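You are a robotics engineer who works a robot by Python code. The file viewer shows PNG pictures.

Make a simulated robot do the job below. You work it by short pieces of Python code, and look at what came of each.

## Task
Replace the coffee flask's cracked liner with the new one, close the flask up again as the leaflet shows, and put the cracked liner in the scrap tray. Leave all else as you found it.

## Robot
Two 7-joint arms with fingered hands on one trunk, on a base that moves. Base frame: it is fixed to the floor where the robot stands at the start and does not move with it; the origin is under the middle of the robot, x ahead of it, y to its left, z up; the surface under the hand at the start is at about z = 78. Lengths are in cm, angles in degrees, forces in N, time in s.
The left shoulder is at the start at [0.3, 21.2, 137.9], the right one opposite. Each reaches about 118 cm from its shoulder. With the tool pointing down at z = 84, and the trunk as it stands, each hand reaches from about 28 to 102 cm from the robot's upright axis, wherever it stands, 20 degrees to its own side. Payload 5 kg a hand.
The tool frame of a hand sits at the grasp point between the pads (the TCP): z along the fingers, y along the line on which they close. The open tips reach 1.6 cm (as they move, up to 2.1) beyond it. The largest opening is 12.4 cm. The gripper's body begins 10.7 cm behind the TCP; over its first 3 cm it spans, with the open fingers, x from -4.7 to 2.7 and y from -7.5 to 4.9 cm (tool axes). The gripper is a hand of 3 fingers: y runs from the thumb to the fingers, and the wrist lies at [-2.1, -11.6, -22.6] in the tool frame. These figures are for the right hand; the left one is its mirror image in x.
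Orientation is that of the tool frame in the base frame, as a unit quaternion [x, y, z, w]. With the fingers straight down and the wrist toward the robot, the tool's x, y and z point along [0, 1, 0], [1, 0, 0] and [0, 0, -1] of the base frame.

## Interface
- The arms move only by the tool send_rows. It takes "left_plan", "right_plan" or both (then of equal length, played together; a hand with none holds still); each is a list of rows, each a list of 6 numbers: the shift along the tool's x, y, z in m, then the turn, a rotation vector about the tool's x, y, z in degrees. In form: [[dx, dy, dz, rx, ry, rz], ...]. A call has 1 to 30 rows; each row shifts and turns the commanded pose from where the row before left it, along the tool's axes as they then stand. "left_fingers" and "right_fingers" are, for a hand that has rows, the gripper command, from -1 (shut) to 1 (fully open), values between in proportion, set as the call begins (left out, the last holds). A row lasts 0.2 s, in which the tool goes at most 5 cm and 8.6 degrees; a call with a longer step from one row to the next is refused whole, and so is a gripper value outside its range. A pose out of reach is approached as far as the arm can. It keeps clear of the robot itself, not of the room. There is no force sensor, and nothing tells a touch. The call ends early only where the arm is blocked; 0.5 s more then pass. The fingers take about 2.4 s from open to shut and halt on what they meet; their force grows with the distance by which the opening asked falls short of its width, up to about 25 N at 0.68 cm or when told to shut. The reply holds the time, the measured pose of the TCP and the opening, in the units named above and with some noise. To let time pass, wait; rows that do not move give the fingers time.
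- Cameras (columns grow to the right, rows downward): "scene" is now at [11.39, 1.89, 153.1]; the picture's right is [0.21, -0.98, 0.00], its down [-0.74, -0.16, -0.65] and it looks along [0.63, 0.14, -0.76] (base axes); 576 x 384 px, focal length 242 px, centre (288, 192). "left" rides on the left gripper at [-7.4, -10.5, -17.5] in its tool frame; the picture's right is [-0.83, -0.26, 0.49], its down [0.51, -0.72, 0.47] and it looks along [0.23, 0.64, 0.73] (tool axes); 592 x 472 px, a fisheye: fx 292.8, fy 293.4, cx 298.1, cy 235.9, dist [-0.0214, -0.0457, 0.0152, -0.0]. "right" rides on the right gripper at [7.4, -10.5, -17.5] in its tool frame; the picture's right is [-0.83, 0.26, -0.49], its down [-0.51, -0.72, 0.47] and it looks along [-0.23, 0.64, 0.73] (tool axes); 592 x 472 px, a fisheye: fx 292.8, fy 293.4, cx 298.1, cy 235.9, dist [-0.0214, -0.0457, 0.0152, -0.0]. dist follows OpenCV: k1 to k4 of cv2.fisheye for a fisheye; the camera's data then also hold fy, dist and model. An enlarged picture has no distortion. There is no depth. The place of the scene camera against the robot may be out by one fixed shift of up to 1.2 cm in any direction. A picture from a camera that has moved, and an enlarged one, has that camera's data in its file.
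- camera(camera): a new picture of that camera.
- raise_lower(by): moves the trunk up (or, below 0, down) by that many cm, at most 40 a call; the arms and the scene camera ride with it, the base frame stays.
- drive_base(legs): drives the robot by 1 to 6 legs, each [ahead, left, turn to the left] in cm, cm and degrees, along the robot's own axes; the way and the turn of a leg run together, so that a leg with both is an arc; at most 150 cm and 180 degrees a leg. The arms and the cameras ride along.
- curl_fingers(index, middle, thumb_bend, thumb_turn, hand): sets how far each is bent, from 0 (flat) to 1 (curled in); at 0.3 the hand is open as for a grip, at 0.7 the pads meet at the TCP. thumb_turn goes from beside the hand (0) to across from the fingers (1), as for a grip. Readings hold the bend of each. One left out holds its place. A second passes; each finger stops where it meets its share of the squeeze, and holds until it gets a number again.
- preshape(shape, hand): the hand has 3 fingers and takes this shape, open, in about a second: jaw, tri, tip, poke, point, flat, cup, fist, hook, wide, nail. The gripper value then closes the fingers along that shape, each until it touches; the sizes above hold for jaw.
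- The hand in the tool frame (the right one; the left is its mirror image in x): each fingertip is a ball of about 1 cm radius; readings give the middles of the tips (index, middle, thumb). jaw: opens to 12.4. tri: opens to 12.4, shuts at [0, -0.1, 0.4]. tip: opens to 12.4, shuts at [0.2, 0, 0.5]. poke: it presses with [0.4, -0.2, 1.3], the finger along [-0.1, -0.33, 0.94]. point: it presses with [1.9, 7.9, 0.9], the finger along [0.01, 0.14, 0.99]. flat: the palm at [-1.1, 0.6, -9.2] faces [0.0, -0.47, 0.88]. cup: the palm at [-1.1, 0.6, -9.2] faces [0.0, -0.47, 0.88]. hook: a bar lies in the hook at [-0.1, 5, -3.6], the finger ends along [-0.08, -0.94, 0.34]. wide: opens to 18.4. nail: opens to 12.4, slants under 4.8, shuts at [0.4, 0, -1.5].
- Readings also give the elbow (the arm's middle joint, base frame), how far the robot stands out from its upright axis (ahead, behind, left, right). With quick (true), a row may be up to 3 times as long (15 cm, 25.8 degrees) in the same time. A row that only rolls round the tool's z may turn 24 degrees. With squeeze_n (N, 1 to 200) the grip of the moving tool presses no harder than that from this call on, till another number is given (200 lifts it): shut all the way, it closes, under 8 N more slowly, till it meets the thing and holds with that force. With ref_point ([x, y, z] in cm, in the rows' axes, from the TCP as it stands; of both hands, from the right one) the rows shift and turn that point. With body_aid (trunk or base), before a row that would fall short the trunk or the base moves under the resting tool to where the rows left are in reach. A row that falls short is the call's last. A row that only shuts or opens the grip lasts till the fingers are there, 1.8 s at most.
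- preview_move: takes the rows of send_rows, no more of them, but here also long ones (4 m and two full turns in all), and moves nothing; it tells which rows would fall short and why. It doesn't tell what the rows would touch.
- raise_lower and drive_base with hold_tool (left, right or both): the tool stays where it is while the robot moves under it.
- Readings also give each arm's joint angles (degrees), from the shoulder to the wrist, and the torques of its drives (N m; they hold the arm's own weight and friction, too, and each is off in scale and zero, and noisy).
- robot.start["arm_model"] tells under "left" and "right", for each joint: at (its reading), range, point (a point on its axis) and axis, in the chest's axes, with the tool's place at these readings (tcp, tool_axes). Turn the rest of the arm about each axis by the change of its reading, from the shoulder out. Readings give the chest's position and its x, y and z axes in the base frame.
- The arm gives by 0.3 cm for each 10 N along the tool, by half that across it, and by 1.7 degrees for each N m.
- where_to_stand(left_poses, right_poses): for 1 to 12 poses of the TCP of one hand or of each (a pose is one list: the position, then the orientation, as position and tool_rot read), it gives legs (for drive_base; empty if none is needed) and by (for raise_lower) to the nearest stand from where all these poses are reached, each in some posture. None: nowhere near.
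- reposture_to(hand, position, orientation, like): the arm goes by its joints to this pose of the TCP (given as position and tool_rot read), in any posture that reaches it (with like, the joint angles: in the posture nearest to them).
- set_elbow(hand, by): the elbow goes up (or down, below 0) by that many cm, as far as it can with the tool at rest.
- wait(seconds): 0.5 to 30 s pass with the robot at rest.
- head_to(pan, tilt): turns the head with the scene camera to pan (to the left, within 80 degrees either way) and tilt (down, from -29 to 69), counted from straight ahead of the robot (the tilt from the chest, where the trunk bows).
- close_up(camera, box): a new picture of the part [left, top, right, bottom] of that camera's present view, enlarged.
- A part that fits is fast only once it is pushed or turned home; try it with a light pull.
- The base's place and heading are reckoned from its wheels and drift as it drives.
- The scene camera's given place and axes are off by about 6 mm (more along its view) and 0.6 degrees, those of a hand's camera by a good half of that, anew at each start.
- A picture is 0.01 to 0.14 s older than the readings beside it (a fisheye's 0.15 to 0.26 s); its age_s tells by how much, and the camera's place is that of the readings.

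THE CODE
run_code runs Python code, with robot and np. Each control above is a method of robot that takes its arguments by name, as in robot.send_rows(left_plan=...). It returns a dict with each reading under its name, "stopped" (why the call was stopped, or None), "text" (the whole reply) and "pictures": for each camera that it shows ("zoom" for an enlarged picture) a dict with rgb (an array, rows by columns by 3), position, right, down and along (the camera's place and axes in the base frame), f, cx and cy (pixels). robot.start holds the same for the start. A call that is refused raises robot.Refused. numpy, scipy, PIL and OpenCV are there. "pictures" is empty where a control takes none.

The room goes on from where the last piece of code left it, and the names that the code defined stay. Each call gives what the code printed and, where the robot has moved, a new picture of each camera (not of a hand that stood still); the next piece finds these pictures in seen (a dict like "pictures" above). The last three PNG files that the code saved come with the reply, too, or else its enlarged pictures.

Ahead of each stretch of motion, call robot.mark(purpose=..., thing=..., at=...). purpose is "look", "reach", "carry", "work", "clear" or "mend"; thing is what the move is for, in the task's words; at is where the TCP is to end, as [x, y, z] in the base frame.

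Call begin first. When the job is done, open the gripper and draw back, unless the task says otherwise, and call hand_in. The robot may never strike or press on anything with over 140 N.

Request:
begin()

```text
The code runs in /workdir/runs/start0.
time: 0.0
left_position: [83.04, 11.68, 100.12]
left_tool_rot: [0.707, 0.708, 0.0, 0.0]
left_width: 12.33
left_shape: jaw
left_bend: [0.3, 0.3, 0.3, 0.97]
left_fingertips: [[-0.91, 7.08, 0.43], [1.62, 7.12, 0.45], [0.0, -7.2, 0.18]]
left_joint angles: [49.3, 13.9, -27.0, 84.3, 15.0, -83.2, 24.7]
left_joint torques: [40.64, -4.8, 6.18, 15.9, -0.66, 0.89, 0.31]
left_elbow: [34.35, 31.38, 105.94]
right_position: [49.32, -48.82, 102.3]
right_tool_rot: [0.708, 0.707, 0.0, 0.001]
right_width: 12.38
right_shape: jaw
right_bend: [0.3, 0.3, 0.3, 0.97]
right_fingertips: [[0.86, 7.04, 0.43], [-1.62, 7.21, 0.55], [0.05, -7.17, 0.25]]
right_joint angles: [12.5, 20.0, 31.7, 124.1, 32.2, -102.3, -12.9]
right_joint torques: [18.33, 19.35, 4.67, 12.94, 0.38, 1.31, 0.14]
right_elbow: [7.8, -39.27, 94.1]
trunk travel left (down, up): [-56.3, 0.0]
robot x, y, heading: [-0.09, 0.21, -0.1]
stands out: [92.5, 26.0, 39.8, 56.8]
chest position: [-1.7, -0.08, 138.22]
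chest axes: [[0.9931, 0.0, -0.1172], [0.0, 1.0, 0.0], [0.1172, 0.0, 0.9931]]
head pan, tilt: [12.2, 49.6]
at 0 s; pictures: scene, right, left
```

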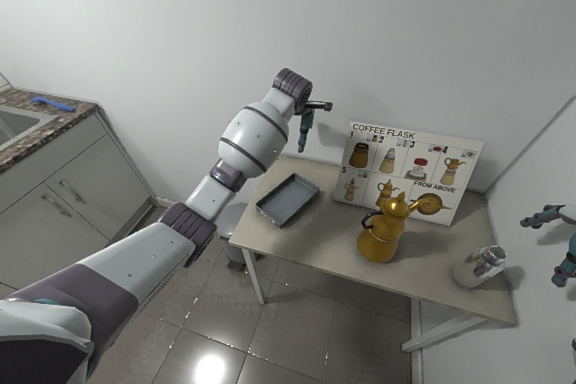

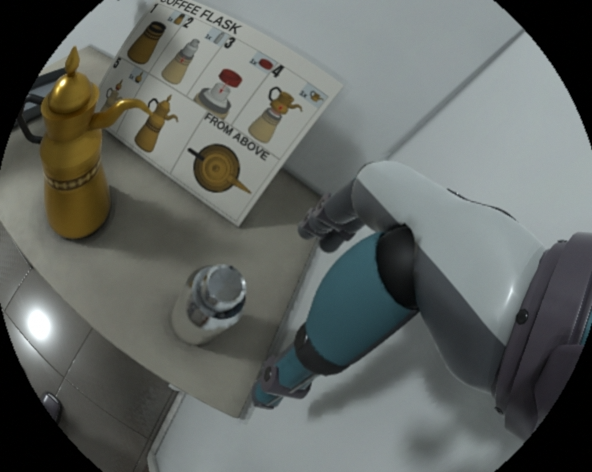

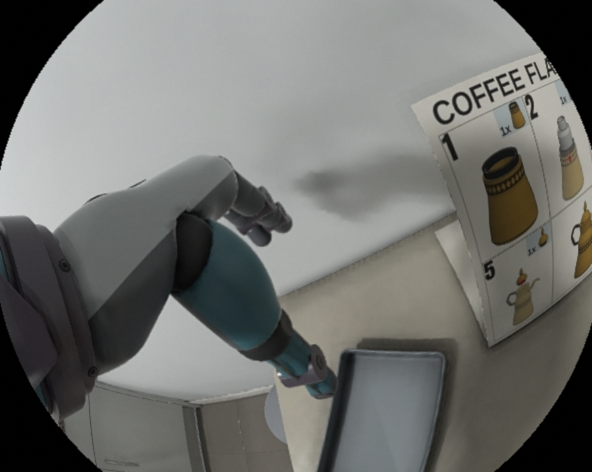

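```python
from PIL import Image
import json
def save(p,name):
    Image.fromarray(np.asarray(p['rgb']).astype(np.uint8)).save(name)
print(robot.start.keys())
print({k:v for k,v in robot.start['pictures']['scene'].items() if k!='rgb'})
print(robot.start['arm_model'])
r=robot.close_up(camera='scene',box=[325,110,495,230]); save(r['pictures']['zoom'],'a.png')
r=robot.close_up(camera='right',box=[90,0,350,230]); save(r['pictures']['zoom'],'b.png')
r=robot.close_up(camera='scene',box=[340,175,450,275]); save(r['pictures']['zoom'],'c.png')
print({k:(v if k!='rgb' else v.shape) for k,v in r['pictures']['zoom'].items()})
```

```text
dict_keys(['stopped', 'text', 'time', 'left_position', 'left_tool_rot', 'left_width', 'left_shape', 'left_bend', 'left_fingertips', 'left_joint angles', 'left_joint torques', 'left_elbow', 'right_position', 'right_tool_rot', 'right_width', 'right_shape', 'right_bend', 'right_fingertips', 'right_joint angles', 'right_joint torques', 'right_elbow', 'trunk travel left (down, up)', 'robot x, y, heading', 'stands out', 'chest position', 'chest axes', 'head pan, tilt', 'pictures', 'arm_model'])
{'position': array([ 11.39,   1.89, 153.1 ]), 'right': array([ 0.212 , -0.9773,  0.    ]), 'down': array([-0.7443, -0.1615, -0.648 ]), 'along': array([ 0.6333,  0.1374, -0.7616]), 'f': 242.2, 'cx': 288.0, 'cy': 192.0, 'age_s': 0.035}
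{'left': {'at': [49.29, 13.94, -26.97, 84.32, 15.04, -83.23, 24.65], 'range': [[-66.0, 170.0], [-23.0, 147.0], [-147.0, 147.0], [2.0, 144.0], [-164.0, 164.0], [-115.0, 115.0], [-172.0, 172.0]], 'point': [[2.0, 12.79, 0.0], [2.0, 21.17, 0.0], [12.56, 24.63, -9.09], [39.58, 31.12, -28.11], [52.34, 26.28, -22.98], [74.37, 13.85, -6.81], [78.17, 13.85, -10.78]], 'axis': [[0.0, -1.0, 0.0], [0.6522, 0.0, 0.758], [-0.7357, -0.241, 0.633], [-0.133, -0.865, -0.4839], [-0.7337, 0.4141, -0.5386], [-0.3014, -0.9089, -0.2883], [-0.6912, -0.0001, 0.7227]], 'slides': [False, False, False, False, False, False, False], 'tcp': [88.51, 11.71, -27.84], 'tool_axes': [[-0.0001, 1.0, 0.0], [0.9931, 0.0001, 0.1171], [0.1171, 0.0, -0.9931]]}, 'right': {'at': [12.54, 19.99, 31.74, 124.07, 32.24, -102.31, -12.89], 'range': [[-66.0, 170.0], [-23.0, 147.0], [-147.0, 147.0], [2.0, 144.0], [-164.0, 164.0], [-115.0, 115.0], [-172.0, 172.0]], 'point': [[2.0, -12.8, 0.0], [2.0, -21.17, 0.0], [4.93, -26.08, -13.17], [14.6, -39.3, -42.59], [24.45, -44.39, -33.12], [40.69, -50.94, -8.73], [44.49, -50.94, -12.7]], 'axis': [[0.0, -1.0, 0.0], [-0.9761, 0.0, -0.2172], [0.2041, -0.3418, -0.9173], [-0.5766, -0.7993, 0.1695], [0.541, -0.218, 0.8123], [-0.1611, -0.9748, -0.1543], [0.6912, 0.0001, -0.7227]], 'slides': [False, False, False, False, False, False, False], 'tcp': [54.83, -48.8, -29.77], 'tool_axes': [[-0.0001, 1.0, 0.0001], [0.9931, 0.0001, 0.1171], [0.1171, 0.0001, -0.9931]]}}
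{'position': array([ 11.39,   1.89, 153.1 ]), 'right': array([ 0.212 , -0.9773,  0.    ]), 'down': array([-0.7443, -0.1615, -0.648 ]), 'along': array([ 0.6333,  0.1374, -0.7616]), 'f': 930.0, 'cx': -122.9, 'cy': 65.3, 'age_s': 0.035, 'rgb': (384, 576, 3)}
at 0 s; pictures: a.png, b.png, c.png
```

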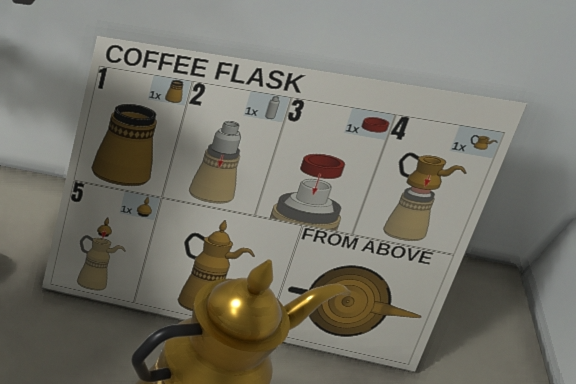

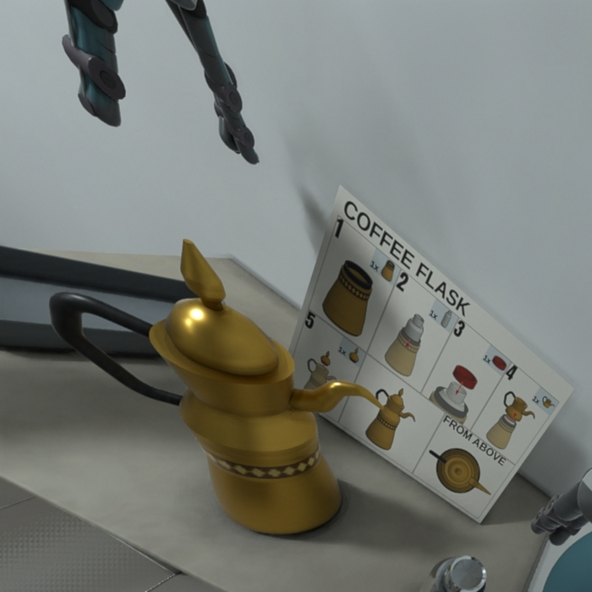

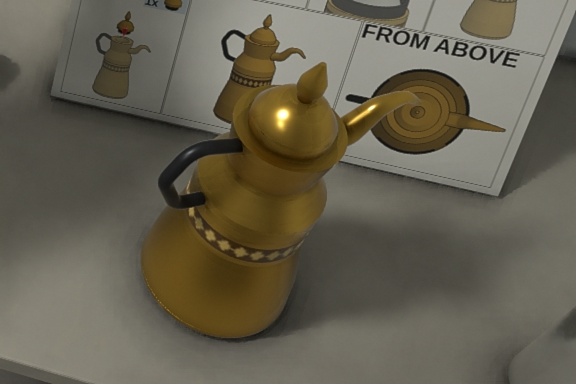

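```python
r=robot.close_up(camera='scene',box=[345,128,425,182]); save(r['pictures']['zoom'],'a.png')
r=robot.close_up(camera='scene',box=[400,138,480,192]); save(r['pictures']['zoom'],'b.png')
r=robot.close_up(camera='left',box=[430,70,592,340]); save(r['pictures']['zoom'],'c.png')
```

```text
at 0 s; pictures: a.png, b.png, c.png
```

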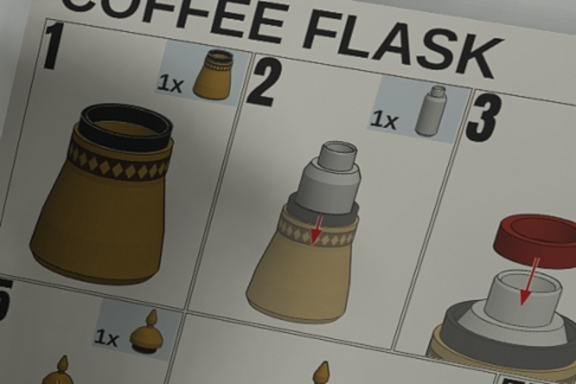

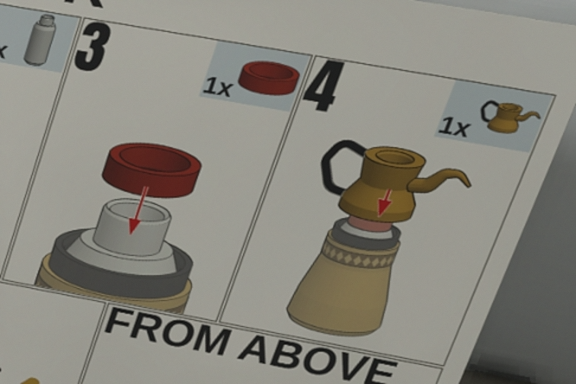

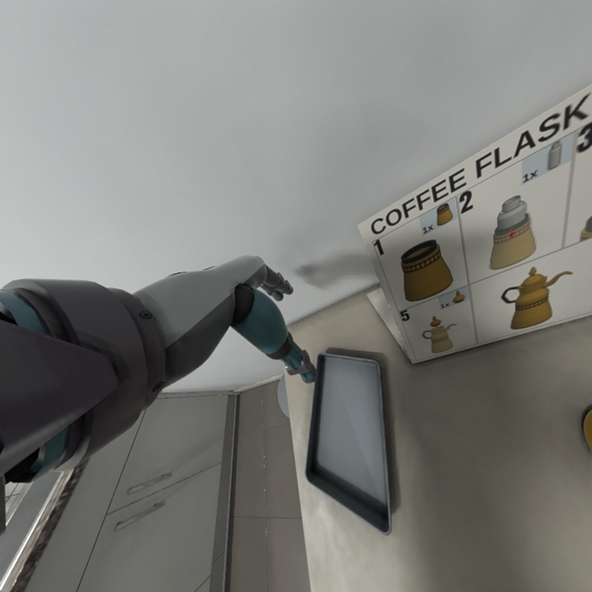

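```python
r=robot.close_up(camera='scene',box=[435,230,530,300]); save(r['pictures']['zoom'],'a.png')
r=robot.close_up(camera='right',box=[180,40,320,160]); save(r['pictures']['zoom'],'b.png')
r=robot.close_up(camera='right',box=[150,240,270,360]); save(r['pictures']['zoom'],'c.png')
```

```text
at 0 s; pictures: a.png, b.png, c.png
```

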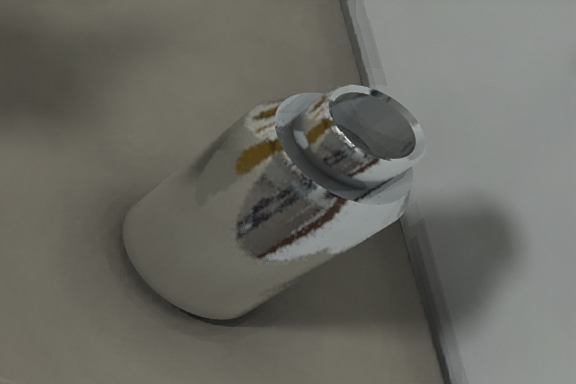

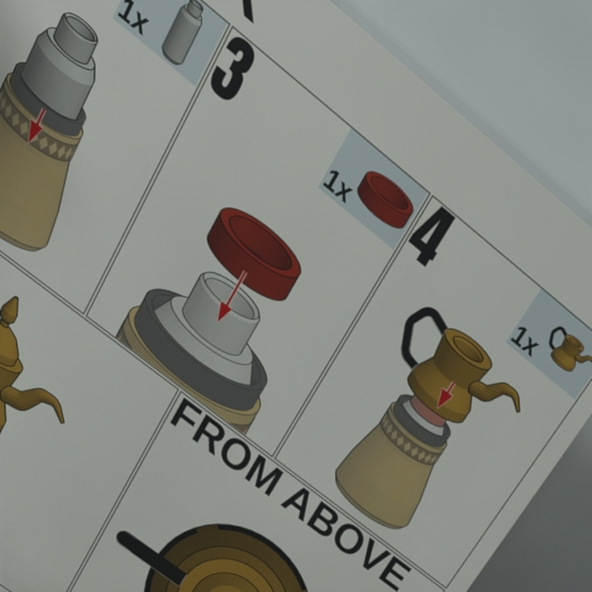

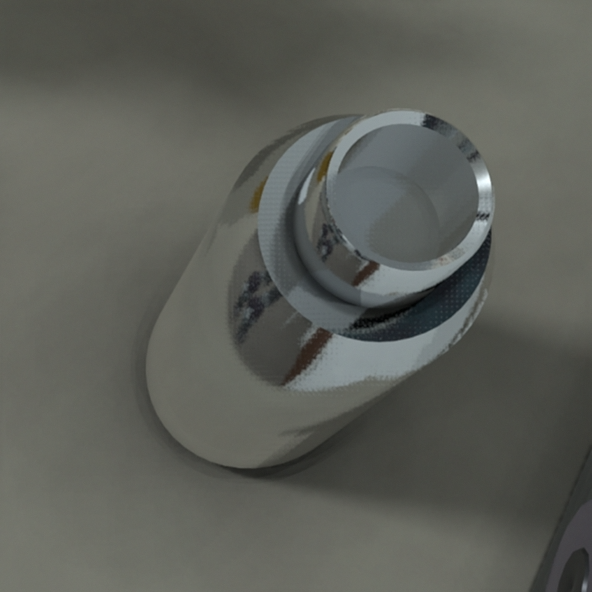

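```python
r=robot.close_up(camera='left',box=[485,255,555,335]); save(r['pictures']['zoom'],'a.png')
r=robot.close_up(camera='right',box=[175,110,275,210]); save(r['pictures']['zoom'],'b.png')
r=robot.close_up(camera='right',box=[95,65,195,165]); save(r['pictures']['zoom'],'c.png')
```

```text
at 0 s; pictures: a.png, b.png, c.png
```

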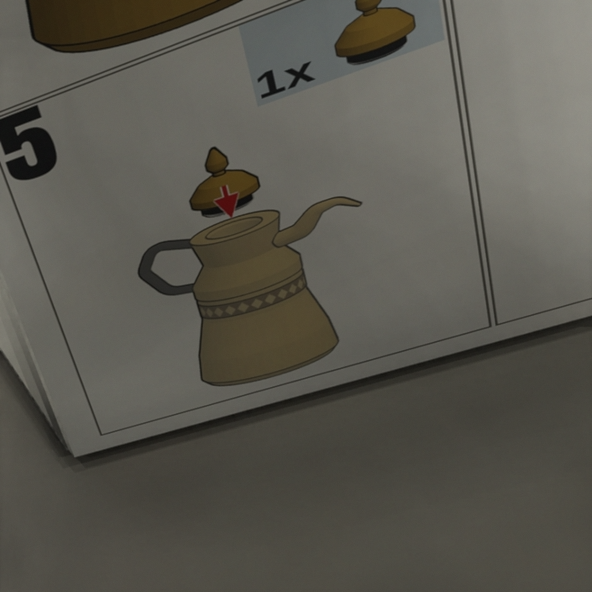

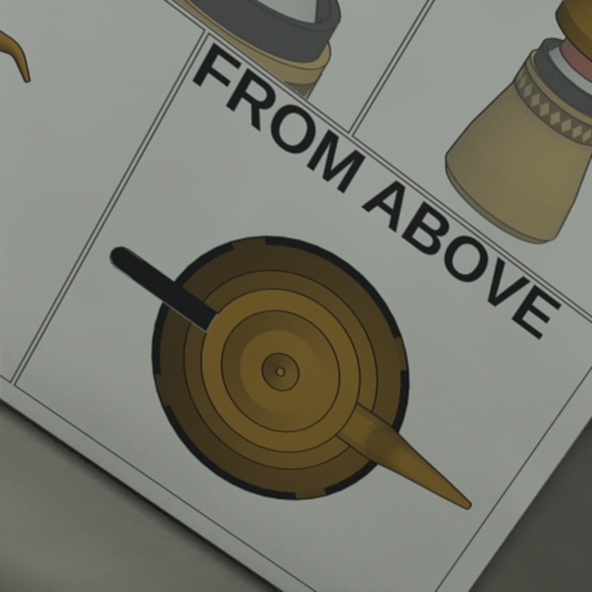

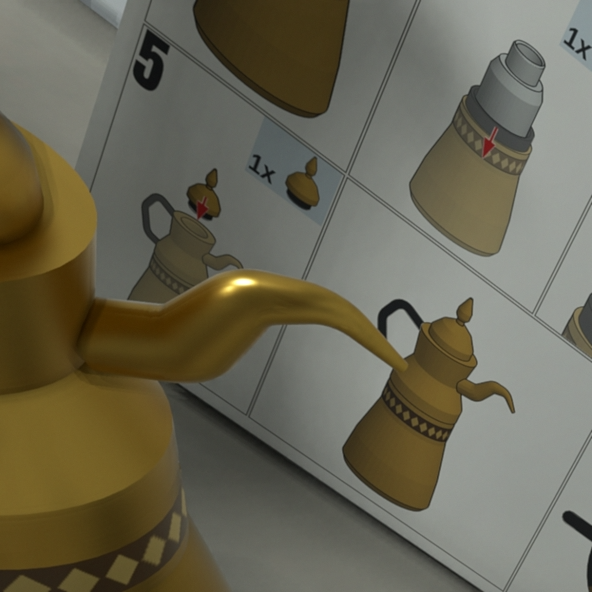

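```python
import cv2
from scipy.spatial.transform import Rotation as R
from scipy.optimize import least_squares
def ray(p,u,v):
    if p.get('dist') is not None and p.get('model','').startswith('fish'):
        K=np.array([[p['f'],0,p['cx']],[0,p.get('fy',p['f']),p['cy']],[0,0,1.]])
        x,y=cv2.fisheye.undistortPoints(np.array([[[u,v]]],float),K,np.array(p['dist'],float))[0,0]
    else:
        x=(u-p['cx'])/p['f']; y=(v-p['cy'])/p.get('fy',p['f'])
    d=x*np.array(p['right'])+y*np.array(p['down'])+np.array(p['along'])
    return np.array(p['position'],float),d/np.linalg.norm(d)
def proj(p,X):
    X=np.atleast_2d(np.array(X,float))-p['position']
    c=np.c_[X@p['right'],X@p['down'],X@p['along']]
    if p.get('dist') is not None and p.get('model','').startswith('fish'):
        r=np.hypot(c[:,0],c[:,1]); th=np.arctan2(r,c[:,2]); k=p['dist']
        td=th*(1+k[0]*th**2+k[1]*th**4+k[2]*th**6+k[3]*th**8)
        s=td/np.maximum(r,1e-9)
        return np.c_[p['f']*s*c[:,0]+p['cx'],p.get('fy',p['f'])*s*c[:,1]+p['cy']]
    return np.c_[p['f']*c[:,0]/c[:,2]+p['cx'],p.get('fy',p['f'])*c[:,1]/c[:,2]+p['cy']]
def tri(*obs):
    A=np.zeros((3,3));b=np.zeros(3);rs=[]
    for p,u,v in obs:
        o,d=ray(p,u,v);M=np.eye(3)-np.outer(d,d);A+=M;b+=M@o;rs.append((o,M))
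    X=np.linalg.solve(A,b)
    return X.round(2),[round(float(np.linalg.norm(M@(X-o))),2) for o,M in rs]
def atz(p,u,v,z):
    o,d=ray(p,u,v);return (o+d*(z-o[2])/d[2]).round(2)
def zoom(cam,box,name=None):
    p=robot.close_up(camera=cam,box=box)['pictures']['zoom']
    if name: save(p,name)
    return p
print({k:v for k,v in robot.start['pictures']['right'].items() if k!='rgb'})
S1=zoom('scene',[330,180,450,270],'a.png')
R1=zoom('right',[10,40,160,245],'b.png')
R2=zoom('right',[20,40,140,160],'c.png')
for p in (S1,R1,R2): print({k:(v if k!='rgb' else v.shape) for k,v in p.items()})
```

```text
{'position': array([ 38.82, -41.28, 119.49]), 'right': array([ 0.2606, -0.8309,  0.4917]), 'down': array([-0.7221, -0.5058, -0.472 ]), 'along': array([ 0.6408, -0.232 , -0.7318]), 'f': 292.8, 'cx': 298.1, 'cy': 235.9, 'fy': 293.4, 'dist': array([-0.0214, -0.0457,  0.0152, -0.    ]), 'model': 'fisheye', 'age_s': 0.221}
{'position': array([ 11.39,   1.89, 153.1 ]), 'right': array([ 0.212 , -0.9773,  0.    ]), 'down': array([-0.7443, -0.1615, -0.648 ]), 'along': array([ 0.6333,  0.1374, -0.7616]), 'f': 1033.4, 'cx': -147.2, 'cy': 51.2, 'age_s': 0.035, 'rgb': (384, 576, 3)}
{'position': array([ 38.82, -41.28, 119.49]), 'right': array([ 0.2606, -0.8309,  0.4917]), 'down': array([-0.7221, -0.5058, -0.472 ]), 'along': array([ 0.6408, -0.232 , -0.7318]), 'f': 269.3, 'cx': 577.3, 'cy': 577.3, 'age_s': 0.221, 'rgb': (592, 592, 3)}
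{'position': array([ 38.82, -41.28, 119.49]), 'right': array([ 0.2606, -0.8309,  0.4917]), 'down': array([-0.7221, -0.5058, -0.472 ]), 'along': array([ 0.6408, -0.232 , -0.7318]), 'f': 321.0, 'cx': 688.0, 'cy': 688.0, 'age_s': 0.221, 'rgb': (592, 592, 3)}
at 0 s; pictures: a.png, b.png, c.png
```

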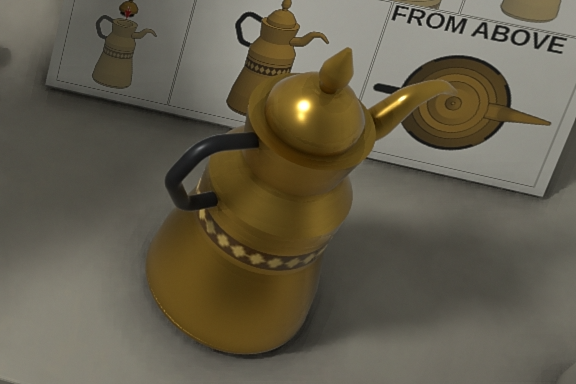

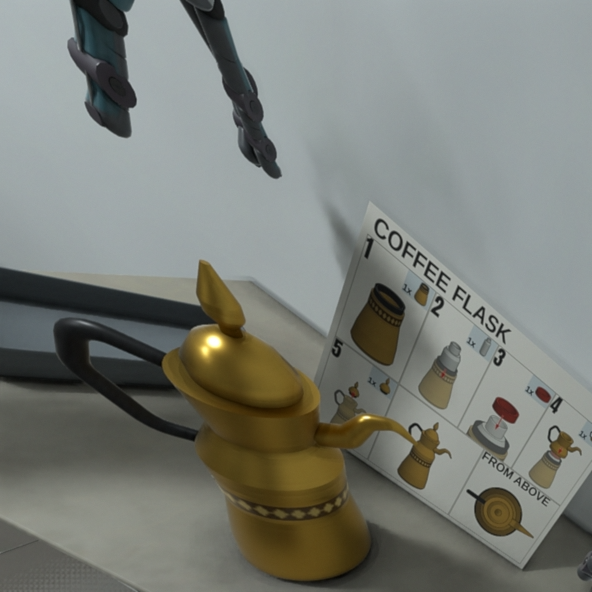

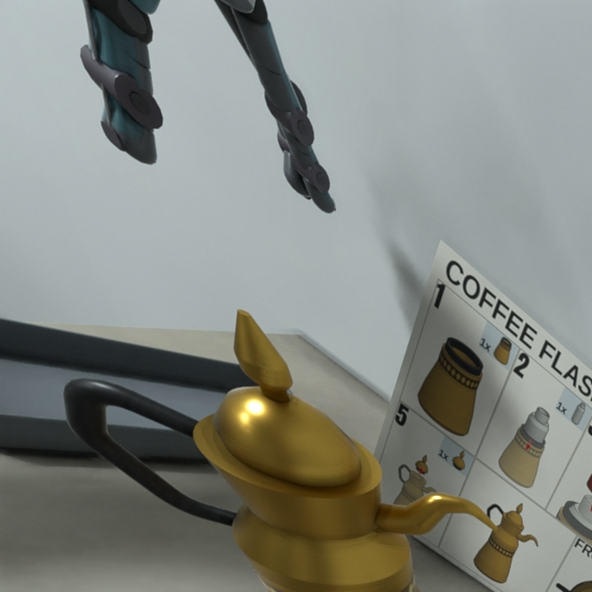

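```python
print('tip',tri((S1,349,48),(R1,203,261)))
print('spout',tri((S1,459,93),(R1,415,443)))
print('leaflet BR',tri((S1,543,197),(R1,523,569)))
S0=robot.start['pictures']['scene'];R0=robot.start['pictures']['right'];L0=robot.start['pictures']['left']
print('leaf TL',tri((S0,351,121),(R1,370,202),(L0,411,104)))
print('leaf BL',tri((S0,334,200),(L0,489,348)))
print('leaf TR',tri((S0,485,142),(R0,343,87)))
print('liner top',tri((S0,497,253),(R0,225,285)))
for n,uv in dict(FL=(229,241),FR=(518,325),BR=(485,194),BL=(280,155)).items(): print(n,atz(S0,*uv,78))
print('tableFR',tri((S0,518,325),(R0,245,419)))
for uv in [(256,205),(295,173),(321,190),(281,226)]: print('tray',atz(S0,*uv,80.5))
S2=zoom('scene',[240,160,335,235],'a.png')
L2=zoom('left',[300,330,480,472],'b.png')
S3=zoom('scene',[215,100,545,340],'c.png')
```

```text
tip (array([ 56.13, -18.27, 106.62]), [0.28, 0.28])
spout (array([ 60.47, -28.06,  99.53]), [0.28, 0.28])
leaflet BR (array([ 67.86, -43.59,  80.93]), [0.16, 0.16])
leaf TL (array([ 88.77,  -3.43, 104.29]), [0.61, 0.55, 0.55])
leaf BL (array([74.17, -2.67, 77.17]), [0.63, 0.63])
leaf TR (array([ 84.27, -45.28, 104.54]), [0.85, 0.85])
liner top (array([ 49.86, -43.85,  96.45]), [0.04, 0.04])
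FL [47.66 30.73 78.  ]
FR [ 40.01 -57.21  78.  ]
BR [ 89.69 -62.62  78.  ]
BL [95.26 23.92 78.  ]
tableFR (array([ 40.02, -56.26,  78.77]), [0.44, 0.44])
tray [62.93 25.4  80.5 ]
tray [82.67 14.33 80.5 ]
tray [75.55  2.43 80.5 ]
tray [55.9  14.06 80.5 ]
at 0 s; pictures: a.png, b.png, c.png
```

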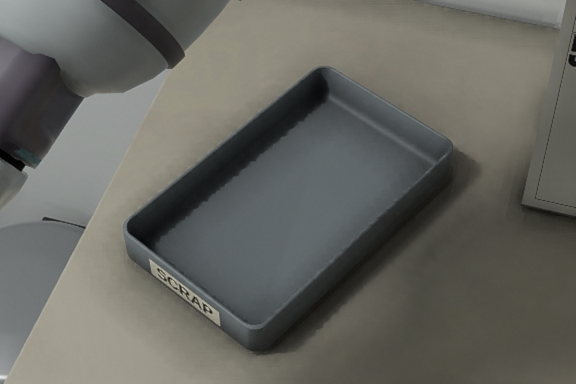

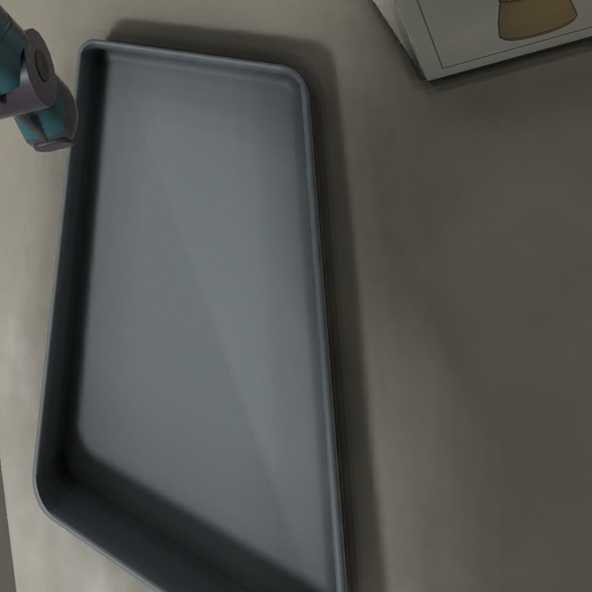

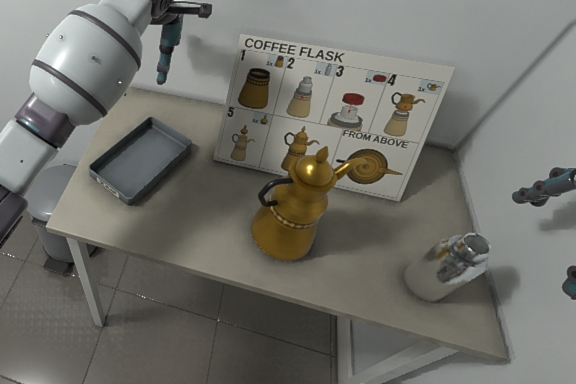

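```python
def circ(c,r,z,n=90):
    t=np.linspace(0,2*np.pi,n);return np.c_[c[0]+r*np.cos(t),c[1]+r*np.sin(t),np.full(n,z)]
def overlay(p,curves,name,scale=2,crop=None,gain=1.0):
    im=np.clip(np.asarray(p['rgb']).astype(float)*gain,0,255).astype(np.uint8)
    if crop is None: crop=[0,0,im.shape[1],im.shape[0]]
    im=im[crop[1]:crop[3],crop[0]:crop[2]]
    im=cv2.resize(im,None,fx=scale,fy=scale,interpolation=cv2.INTER_CUBIC)
    cols=[(255,0,0),(0,255,0),(0,128,255),(255,255,0),(255,0,255),(0,255,255)]
    for i,c in enumerate(curves):
        uv=(proj(p,c)-np.array(crop[:2])+0.0)*scale
        for q in uv:
            if np.all(np.abs(q)<1e4): cv2.circle(im,(int(q[0]),int(q[1])),1 if len(uv)>8 else 3,cols[i%6],-1)
    Image.fromarray(im).save(name)
def grid(p,name,scale=2,crop=None,step=20,gain=1.0):
    im=np.clip(np.asarray(p['rgb']).astype(float)*gain,0,255).astype(np.uint8)
    if crop is None: crop=[0,0,im.shape[1],im.shape[0]]
    im=cv2.resize(im[crop[1]:crop[3],crop[0]:crop[2]],None,fx=scale,fy=scale,interpolation=cv2.INTER_CUBIC)
    for u in range((crop[0]//step+1)*step,crop[2],step):
        x=int((u-crop[0])*scale);cv2.line(im,(x,0),(x,8),(0,255,0),1);cv2.putText(im,str(u),(x-12,20),0,0.35,(0,255,0),1)
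        for v in range((crop[1]//step+1)*step,crop[3],step):
            cv2.circle(im,(x,int((v-crop[1])*scale)),1,(0,255,255),-1)
    for v in range((crop[1]//step+1)*step,crop[3],step):
        y=int((v-crop[1])*scale);cv2.putText(im,str(v),(2,y+4),0,0.35,(0,255,0),1)
    Image.fromarray(im).save(name)
for uv in [(412,384),(413,330),(411,300),(421,384),(420,330)]: print(uv,atz(S0,*uv,0))
c=(56.1,-18.3)
cs=[circ(c,6.5,78),circ(c,4.8,90),circ(c,4.8,93),circ(c,4,99.5),np.array([[*c,z] for z in range(78,108)])]
overlay(S1,cs,'a.png',3,[120,20,480,380],1.4)
overlay(R1,cs,'b.png',3,[40,240,440,592],1.4)
```

```text
(412, 384) [ 29.61 -57.05   0.  ]
(413, 330) [ 54.53 -60.25   0.  ]
(411, 300) [ 71.01 -60.91   0.  ]
(421, 384) [ 30.56 -61.41   0.  ]
(420, 330) [ 55.36 -64.08   0.  ]
at 0 s; pictures: a.png, b.png
```

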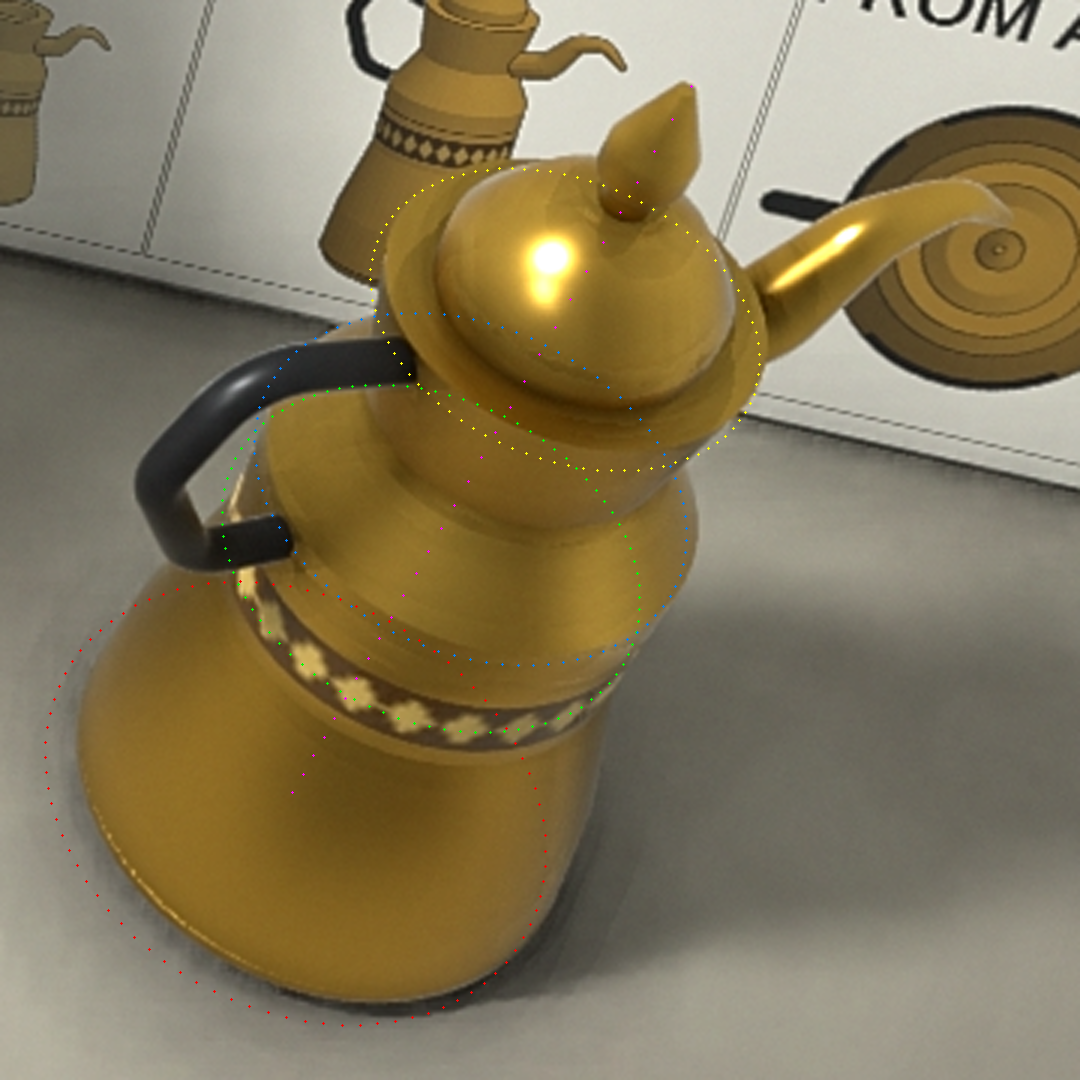

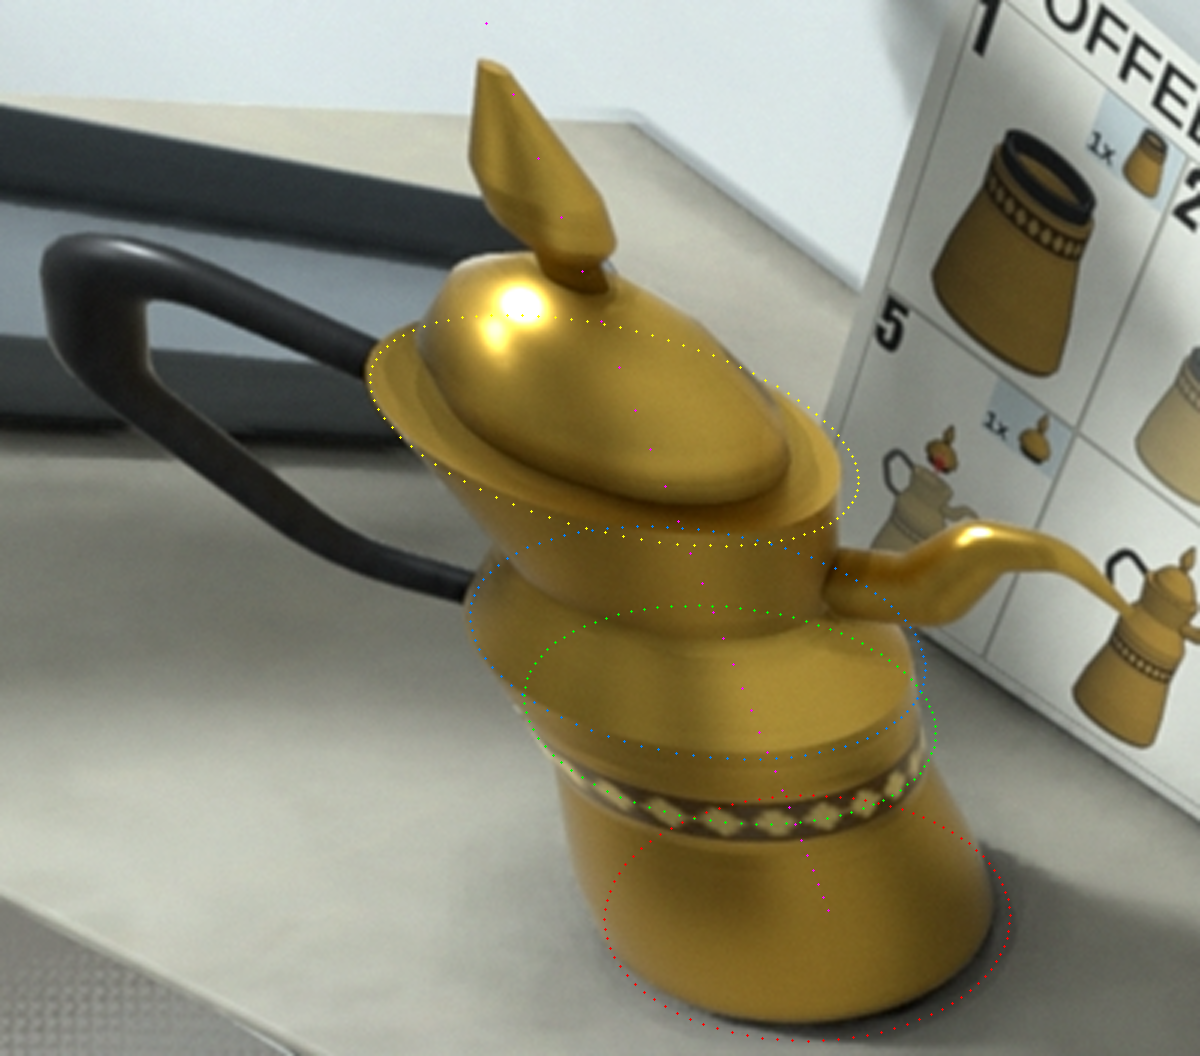

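```python
AM=robot.start['arm_model']
st=robot.start
def chest(s): return np.array(s['chest position']),np.array(s['chest axes']).T
def fk(hand,q,s=None,full=False):
    m=AM[hand];Rm=np.eye(3);t=np.zeros(3);pts=[]
    for i in range(7):
        a=np.array(m['axis'][i]);a=a/np.linalg.norm(a);p=np.array(m['point'][i])
        pts.append(Rm@p+t)
        Ri=R.from_rotvec(a*np.radians(q[i]-m['at'][i])).as_matrix()
        t=Rm@(p-Ri@p)+t;Rm=Rm@Ri
    tcp=Rm@np.array(m['tcp'])+t;T=Rm@np.array(m['tool_axes']).T
    cp,cR=chest(s or st)
    out=(cR@tcp+cp,cR@T)
    if full: return out+(np.array([cR@p+cp for p in pts]),)
    return out
for h in ('left','right'):
    o=fk(h,st[h+'_joint angles'],full=True);print(o[0].round(2),o[1].round(3),o[2].round(1))
N1=zoom('scene',[440,235,520,295]);N2=zoom('right',[160,250,260,350])
c=(49.86,-43.85)
cs=[circ(c,3.5,78.3),circ(c,3.5,92),circ(c,2.8,94),circ(c,2.0,96.45),np.array([[*c,z] for z in range(78,98)])]
overlay(N1,cs,'a.png',2,None,1.4)
overlay(N2,cs,'b.png',2,None,1.4)
```

```text
[ 82.95  11.57 100.2 ] [[-0.  1.  0.]
 [ 1.  0. -0.]
 [-0.  0. -1.]] [[  0.3  12.7 138. ]
 [  0.3  21.1 138. ]
 [  9.7  24.5 127.7]
 [ 34.3  31.  105.7]
 [ 47.6  26.2 109.3]
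 [ 71.4  13.7 122.7]
 [ 74.7  13.7 118.3]]
[ 49.25 -48.87 102.21] [[-0.     1.    -0.001]
 [ 1.     0.    -0.001]
 [-0.001 -0.001 -1.   ]] [[  0.3 -12.9 138. ]
 [  0.3 -21.2 138. ]
 [  1.6 -26.2 124.6]
 [  7.8 -39.4  94.2]
 [ 18.7 -44.5 102.5]
 [ 37.7 -51.  124.8]
 [ 41.  -51.  120.4]]
at 0 s; pictures: a.png, b.png
```

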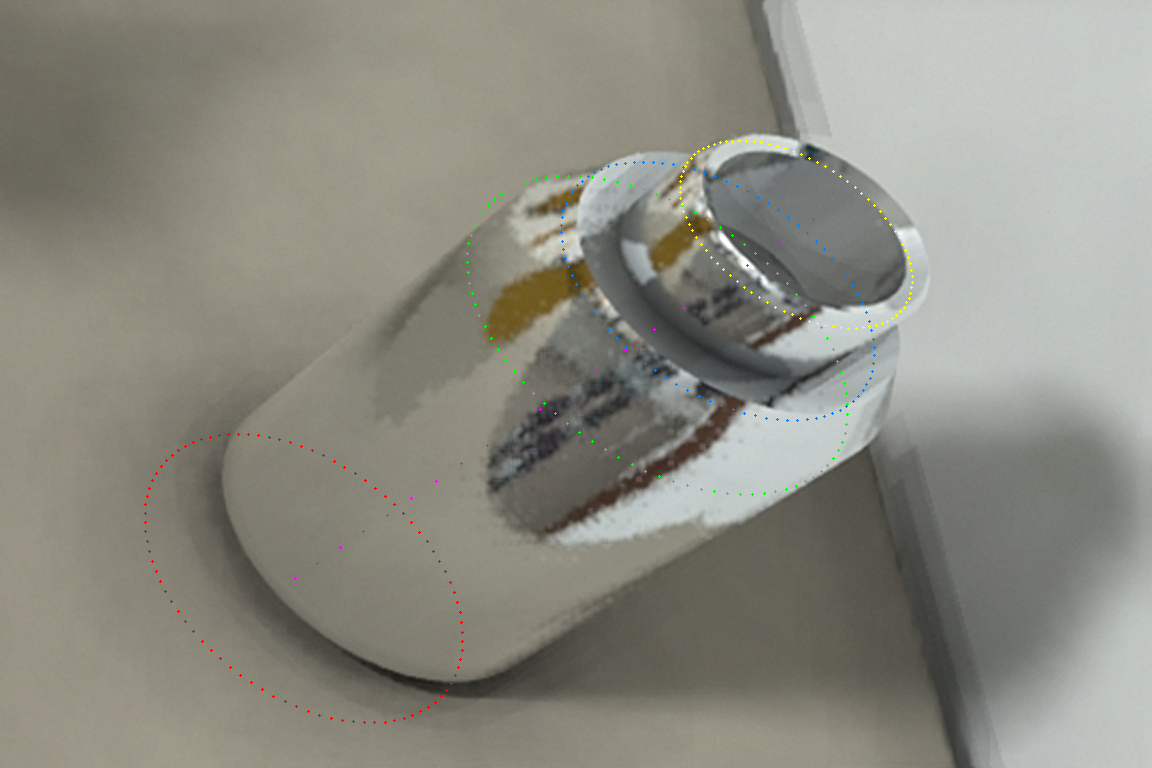

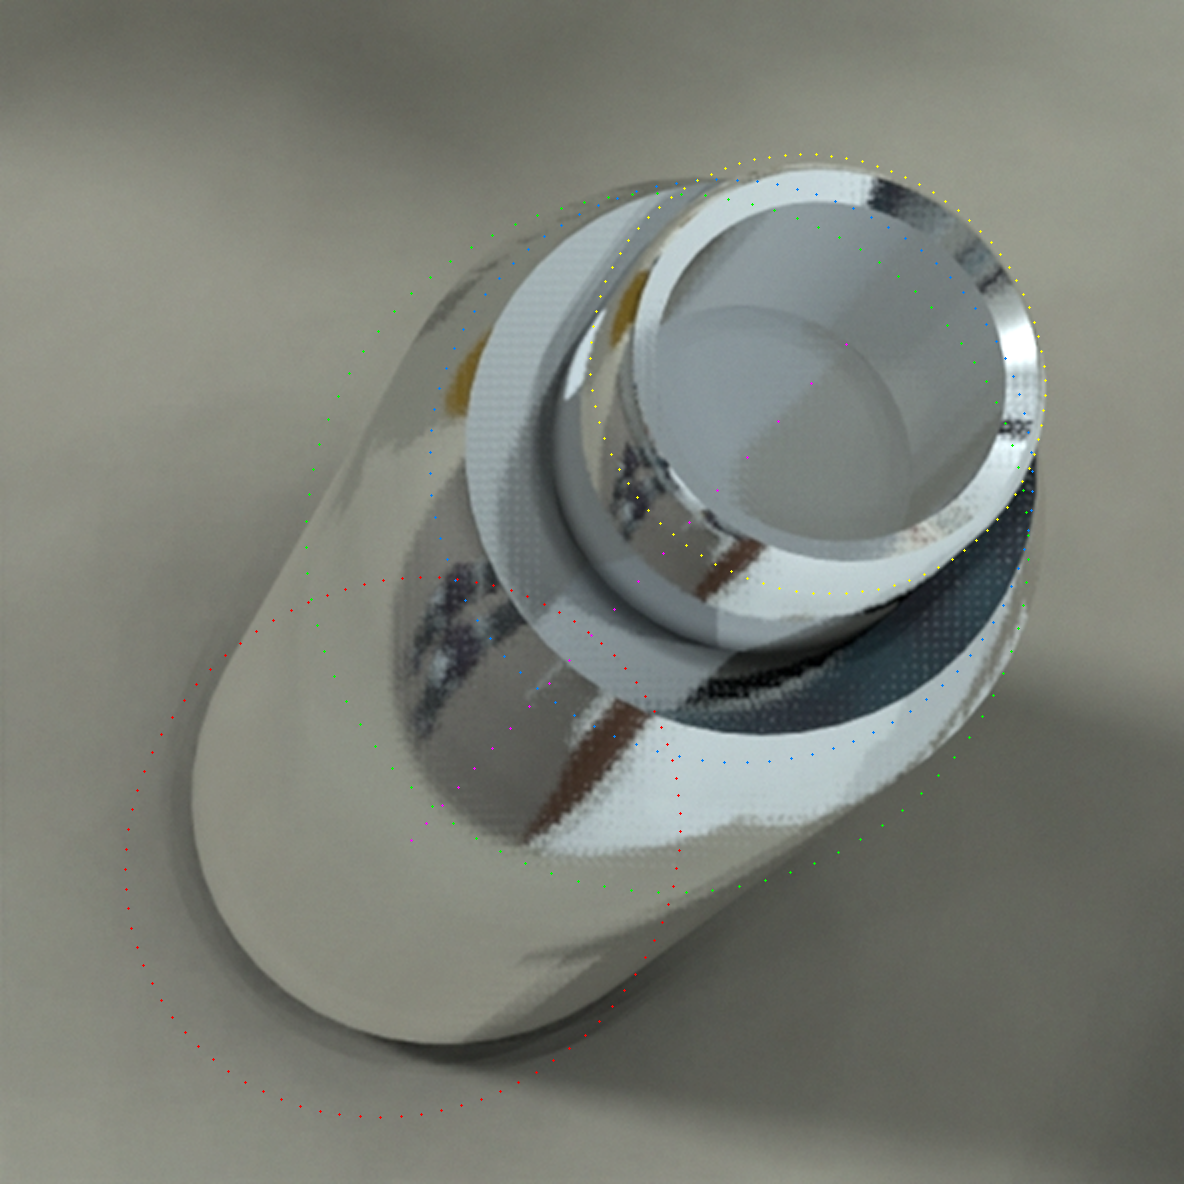

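```python
CAL={'scene':np.zeros(6),'right':np.zeros(6),'left':np.zeros(6)}
def corr(p,cam,cal=None):
    c=(cal or CAL)[cam]
    M=np.c_[p['right'],p['down'],p['along']].astype(float)
    U,_,Vt=np.linalg.svd(M);M=U@Vt
    M2=M@R.from_rotvec(np.radians(c[3:])).as_matrix()
    q=dict(p);q['position']=np.array(p['position'])+M@c[:3];q['right'],q['down'],q['along']=M2.T
    return q
def rays(p,uv):
    uv=np.array(uv,float).reshape(-1,2)
    if p.get('dist') is not None and p.get('model','').startswith('fish'):
        K=np.array([[p['f'],0,p['cx']],[0,p.get('fy',p['f']),p['cy']],[0,0,1.]])
        xy=cv2.fisheye.undistortPoints(uv[None],K,np.array(p['dist'],float))[0]
    else: xy=(uv-[p['cx'],p['cy']])/p['f']
    d=xy[:,:1]*p['right']+xy[:,1:]*p['down']+p['along']
    return np.array(p['position'],float),d/np.linalg.norm(d,axis=1,keepdims=True)
OBS=[] # (kind,pic,cam,uv,spec,sigma)
PAR={};PRI={}
def val(P,s):
    if isinstance(s,str): return P[s]
    if isinstance(s,tuple): return sum(val(P,k) for k in s)
    return s
def resid(P,cal,obs):
    out=[]
    for kind,p,cam,uv,spec,sg in obs:
        o,d=rays(corr(p,cam,cal),uv);v=[val(P,s) for s in spec]
        if kind=='pt':
            e=np.array(v)-o;e=e-d[0]*(e@d[0]);out.append(e/sg)
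        elif kind=='circ':
            X=o+d*((v[2]-o[2])/d[:,2:3]);rr=X[:,:2]-v[:2];n=np.linalg.norm(rr,axis=1)
            nn=np.c_[rr/n[:,None],np.zeros(len(n))];tt=np.c_[-nn[:,1],nn[:,0],nn[:,2]]
            m=np.cross(tt,d);m/=np.linalg.norm(m,axis=1,keepdims=True)
            out.append((n-v[3])*np.abs((m*nn).sum(1))/sg)
        elif kind=='cyl':
            h=d[:,:2]/np.linalg.norm(d[:,:2],axis=1,keepdims=True);e=np.array(v[:2])-o[:2]
            out.append((np.abs(h[:,0]*e[1]-h[:,1]*e[0])-v[2])/sg)
    return out
def solve(verbose=True,fixcal=False,obs=None):
    obs=obs if obs is not None else OBS
    used=set()
    def add(s):
        if isinstance(s,str): used.add(s)
        elif isinstance(s,tuple):
            for k in s: add(k)
    for o in obs:
        for s in o[4]: add(s)
    keys=sorted(used);cams=list(CAL)
    sig={'scene':np.array([.7,.7,1.0,.5,.5,.5]),'right':np.array([.25,.25,.35,.3,.3,.3]),'left':np.array([.25,.25,.35,.3,.3,.3])}
    def unpack(x):
        P=dict(zip(keys,x));cal=CAL if fixcal else {c:x[len(keys)+6*i:len(keys)+6*i+6] for i,c in enumerate(cams)}
        return P,cal
    def f(x):
        P,cal=unpack(x);r=resid(P,cal,obs)
        if not fixcal: r+=[cal[c]/sig[c] for c in cams]
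        r.append(np.array([(P[k]-PRI[k][0])/PRI[k][1] for k in PRI if k in P]))
        return np.concatenate(r)
    x0=np.r_[[PAR[k] for k in keys],[] if fixcal else np.concatenate([CAL[c] for c in cams])]
    s=least_squares(f,x0,loss='soft_l1',f_scale=2)
    P,cal=unpack(s.x);PAR.update(P)
    if not fixcal:
        for c in cams: CAL[c]=np.array(cal[c])
    sd=np.sqrt(np.diag(np.linalg.pinv(s.jac.T@s.jac)))
    if verbose:
        print(', '.join(f'{k}={P[k]:.2f}±{sd[i]:.2f}' for i,k in enumerate(keys)))
        print({c:CAL[c].round(2).tolist() for c in cams})
        print('rms cm',[round(float(np.sqrt(np.mean(r**2))*o[5]),2) for r,o in zip(resid(P,cal,obs),obs)])
def sc(pts,s,off=(0,0)): return np.array(pts,float)/s+off
PAR.update(nx=50,ny=-44,nzt=96,nri=1.6,nro=1.9,nzs=94,nrs=2.7,nrb=3.3,zt=78,fx=56.1,fy=-18.3,ftip=106.6,frb=6.1,fzr=99.7,frr=3.85,fzs=93,frs=4.7,fzb=89.5,frband=4.7)
PRI['zt']=(78,0.5)
OBS+=[('circ',N2,'right',sc([(657,350),(820,203),(930,245),(1005,380),(965,495),(850,541),(740,510),(675,430)],2),('nx','ny','nzt','nri'),.08),
('circ',N2,'right',sc([(635,345),(680,222),(820,168),(950,215),(1038,370),(1000,495),(860,562),(730,530),(655,440)],2),('nx','ny','nzt','nro'),.08),
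('circ',N2,'right',sc([(466,440),(500,320),(560,245),(650,195),(500,575),(600,685),(760,735),(900,700),(990,610),(1030,510)],2),('nx','ny','nzs','nrs'),.08),
('circ',N2,'right',sc([(192,800),(205,880),(260,975),(350,1028),(450,1045),(540,1022)],2),('nx','ny',('zt',0.2),'nrb'),.1),
('cyl',N2,'right',sc([(240,640),(330,490),(400,360),(620,972),(750,880),(900,783)],2),('nx','ny','nrb'),.1),
('circ',N1,'scene',sc([(706,185),(770,152),(850,185),(905,255),(880,300),(830,305),(750,255)],2),('nx','ny','nzt','nri'),.12),
('circ',N1,'scene',sc([(692,175),(760,134),(860,170),(928,265),(895,318),(830,320),(740,265)],2),('nx','ny','nzt','nro'),.12),
('circ',N1,'scene',sc([(578,220),(600,172),(650,153),(600,290),(680,370),(760,405),(830,408),(897,350)],2),('nx','ny','nzs','nrs'),.12),
('circ',N1,'scene',sc([(223,480),(240,545),(300,620),(380,668),(450,682),(500,668)],2),('nx','ny',('zt',0.2),'nrb'),.12),
('cyl',N1,'scene',sc([(280,390),(400,290),(500,205),(560,632),(700,545),(850,457)],2),('nx','ny','nrb'),.12)]
o1=(120,20);o2=(40,240)
OBS+=[('pt',S1,'scene',sc([(686,85)],3,o1),('fx','fy','ftip'),.1),('pt',R1,'right',sc([(494,64)],3,o2),('fx','fy','ftip'),.1),
('circ',S1,'scene',sc([(79,740),(95,830),(160,915),(260,980),(370,1003),(470,985),(530,935)],3,o1),('fx','fy',('zt',0.3),'frb'),.15),
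('circ',R1,'right',sc([(610,930),(680,993),(800,1023),(900,1008),(975,955),(994,890)],3,o2),('fx','fy',('zt',0.3),'frb'),.15),
('circ',S1,'scene',sc([(385,260),(420,185),(500,160),(420,350),(520,425),(630,447),(730,415),(767,335),(745,265)],3,o1),('fx','fy','fzr','frr'),.12),
('circ',R1,'right',sc([(367,370),(410,325),(410,440),(520,500),(700,533),(800,520),(840,475),(815,420),(780,390)],3,o2),('fx','fy','fzr','frr'),.12),
('circ',S1,'scene',sc([(236,590),(270,660),(350,722),(460,751),(560,738),(615,690)],3,o1),('fx','fy','fzb','frband'),.12),
('circ',R1,'right',sc([(560,768),(640,817),(760,841),(860,826),(915,790)],3,o2),('fx','fy','fzb','frband'),.12)]
solve()
A1=zoom('scene',[325,112,495,232]);grid(A1,'a.png',2)
A2=zoom('right',[85,0,355,235]);grid(A2,'b.png',2)
A3=zoom('left',[400,50,592,360]);grid(A3,'c.png',2)
```

```text
frb=6.29±0.10, frband=4.75±0.10, frr=3.90±0.05, ftip=106.15±0.28, fx=56.41±0.35, fy=-17.69±0.33, fzb=88.22±0.39, fzr=99.27±0.30, nrb=3.50±0.05, nri=1.70±0.03, nro=2.00±0.03, nrs=2.90±0.04, nx=51.03±0.33, ny=-44.22±0.27, nzs=91.86±0.35, nzt=94.24±0.33, zt=77.90±0.43
{'scene': [0.21, 0.18, 0.48, 0.24, -0.67, 0.58], 'right': [0.01, -0.04, -0.11, 0.01, 0.16, -0.09], 'left': [0.0, 0.0, 0.0, 0.0, 0.0, 0.0]}
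rms cm [0.04, 0.06, 0.02, 0.05, 0.06, 0.06, 0.06, 0.03, 0.06, 0.03, 0.02, 0.01, 0.05, 0.11, 0.05, 0.04, 0.06, 0.04]
at 0 s; pictures: a.png, b.png, c.png
```

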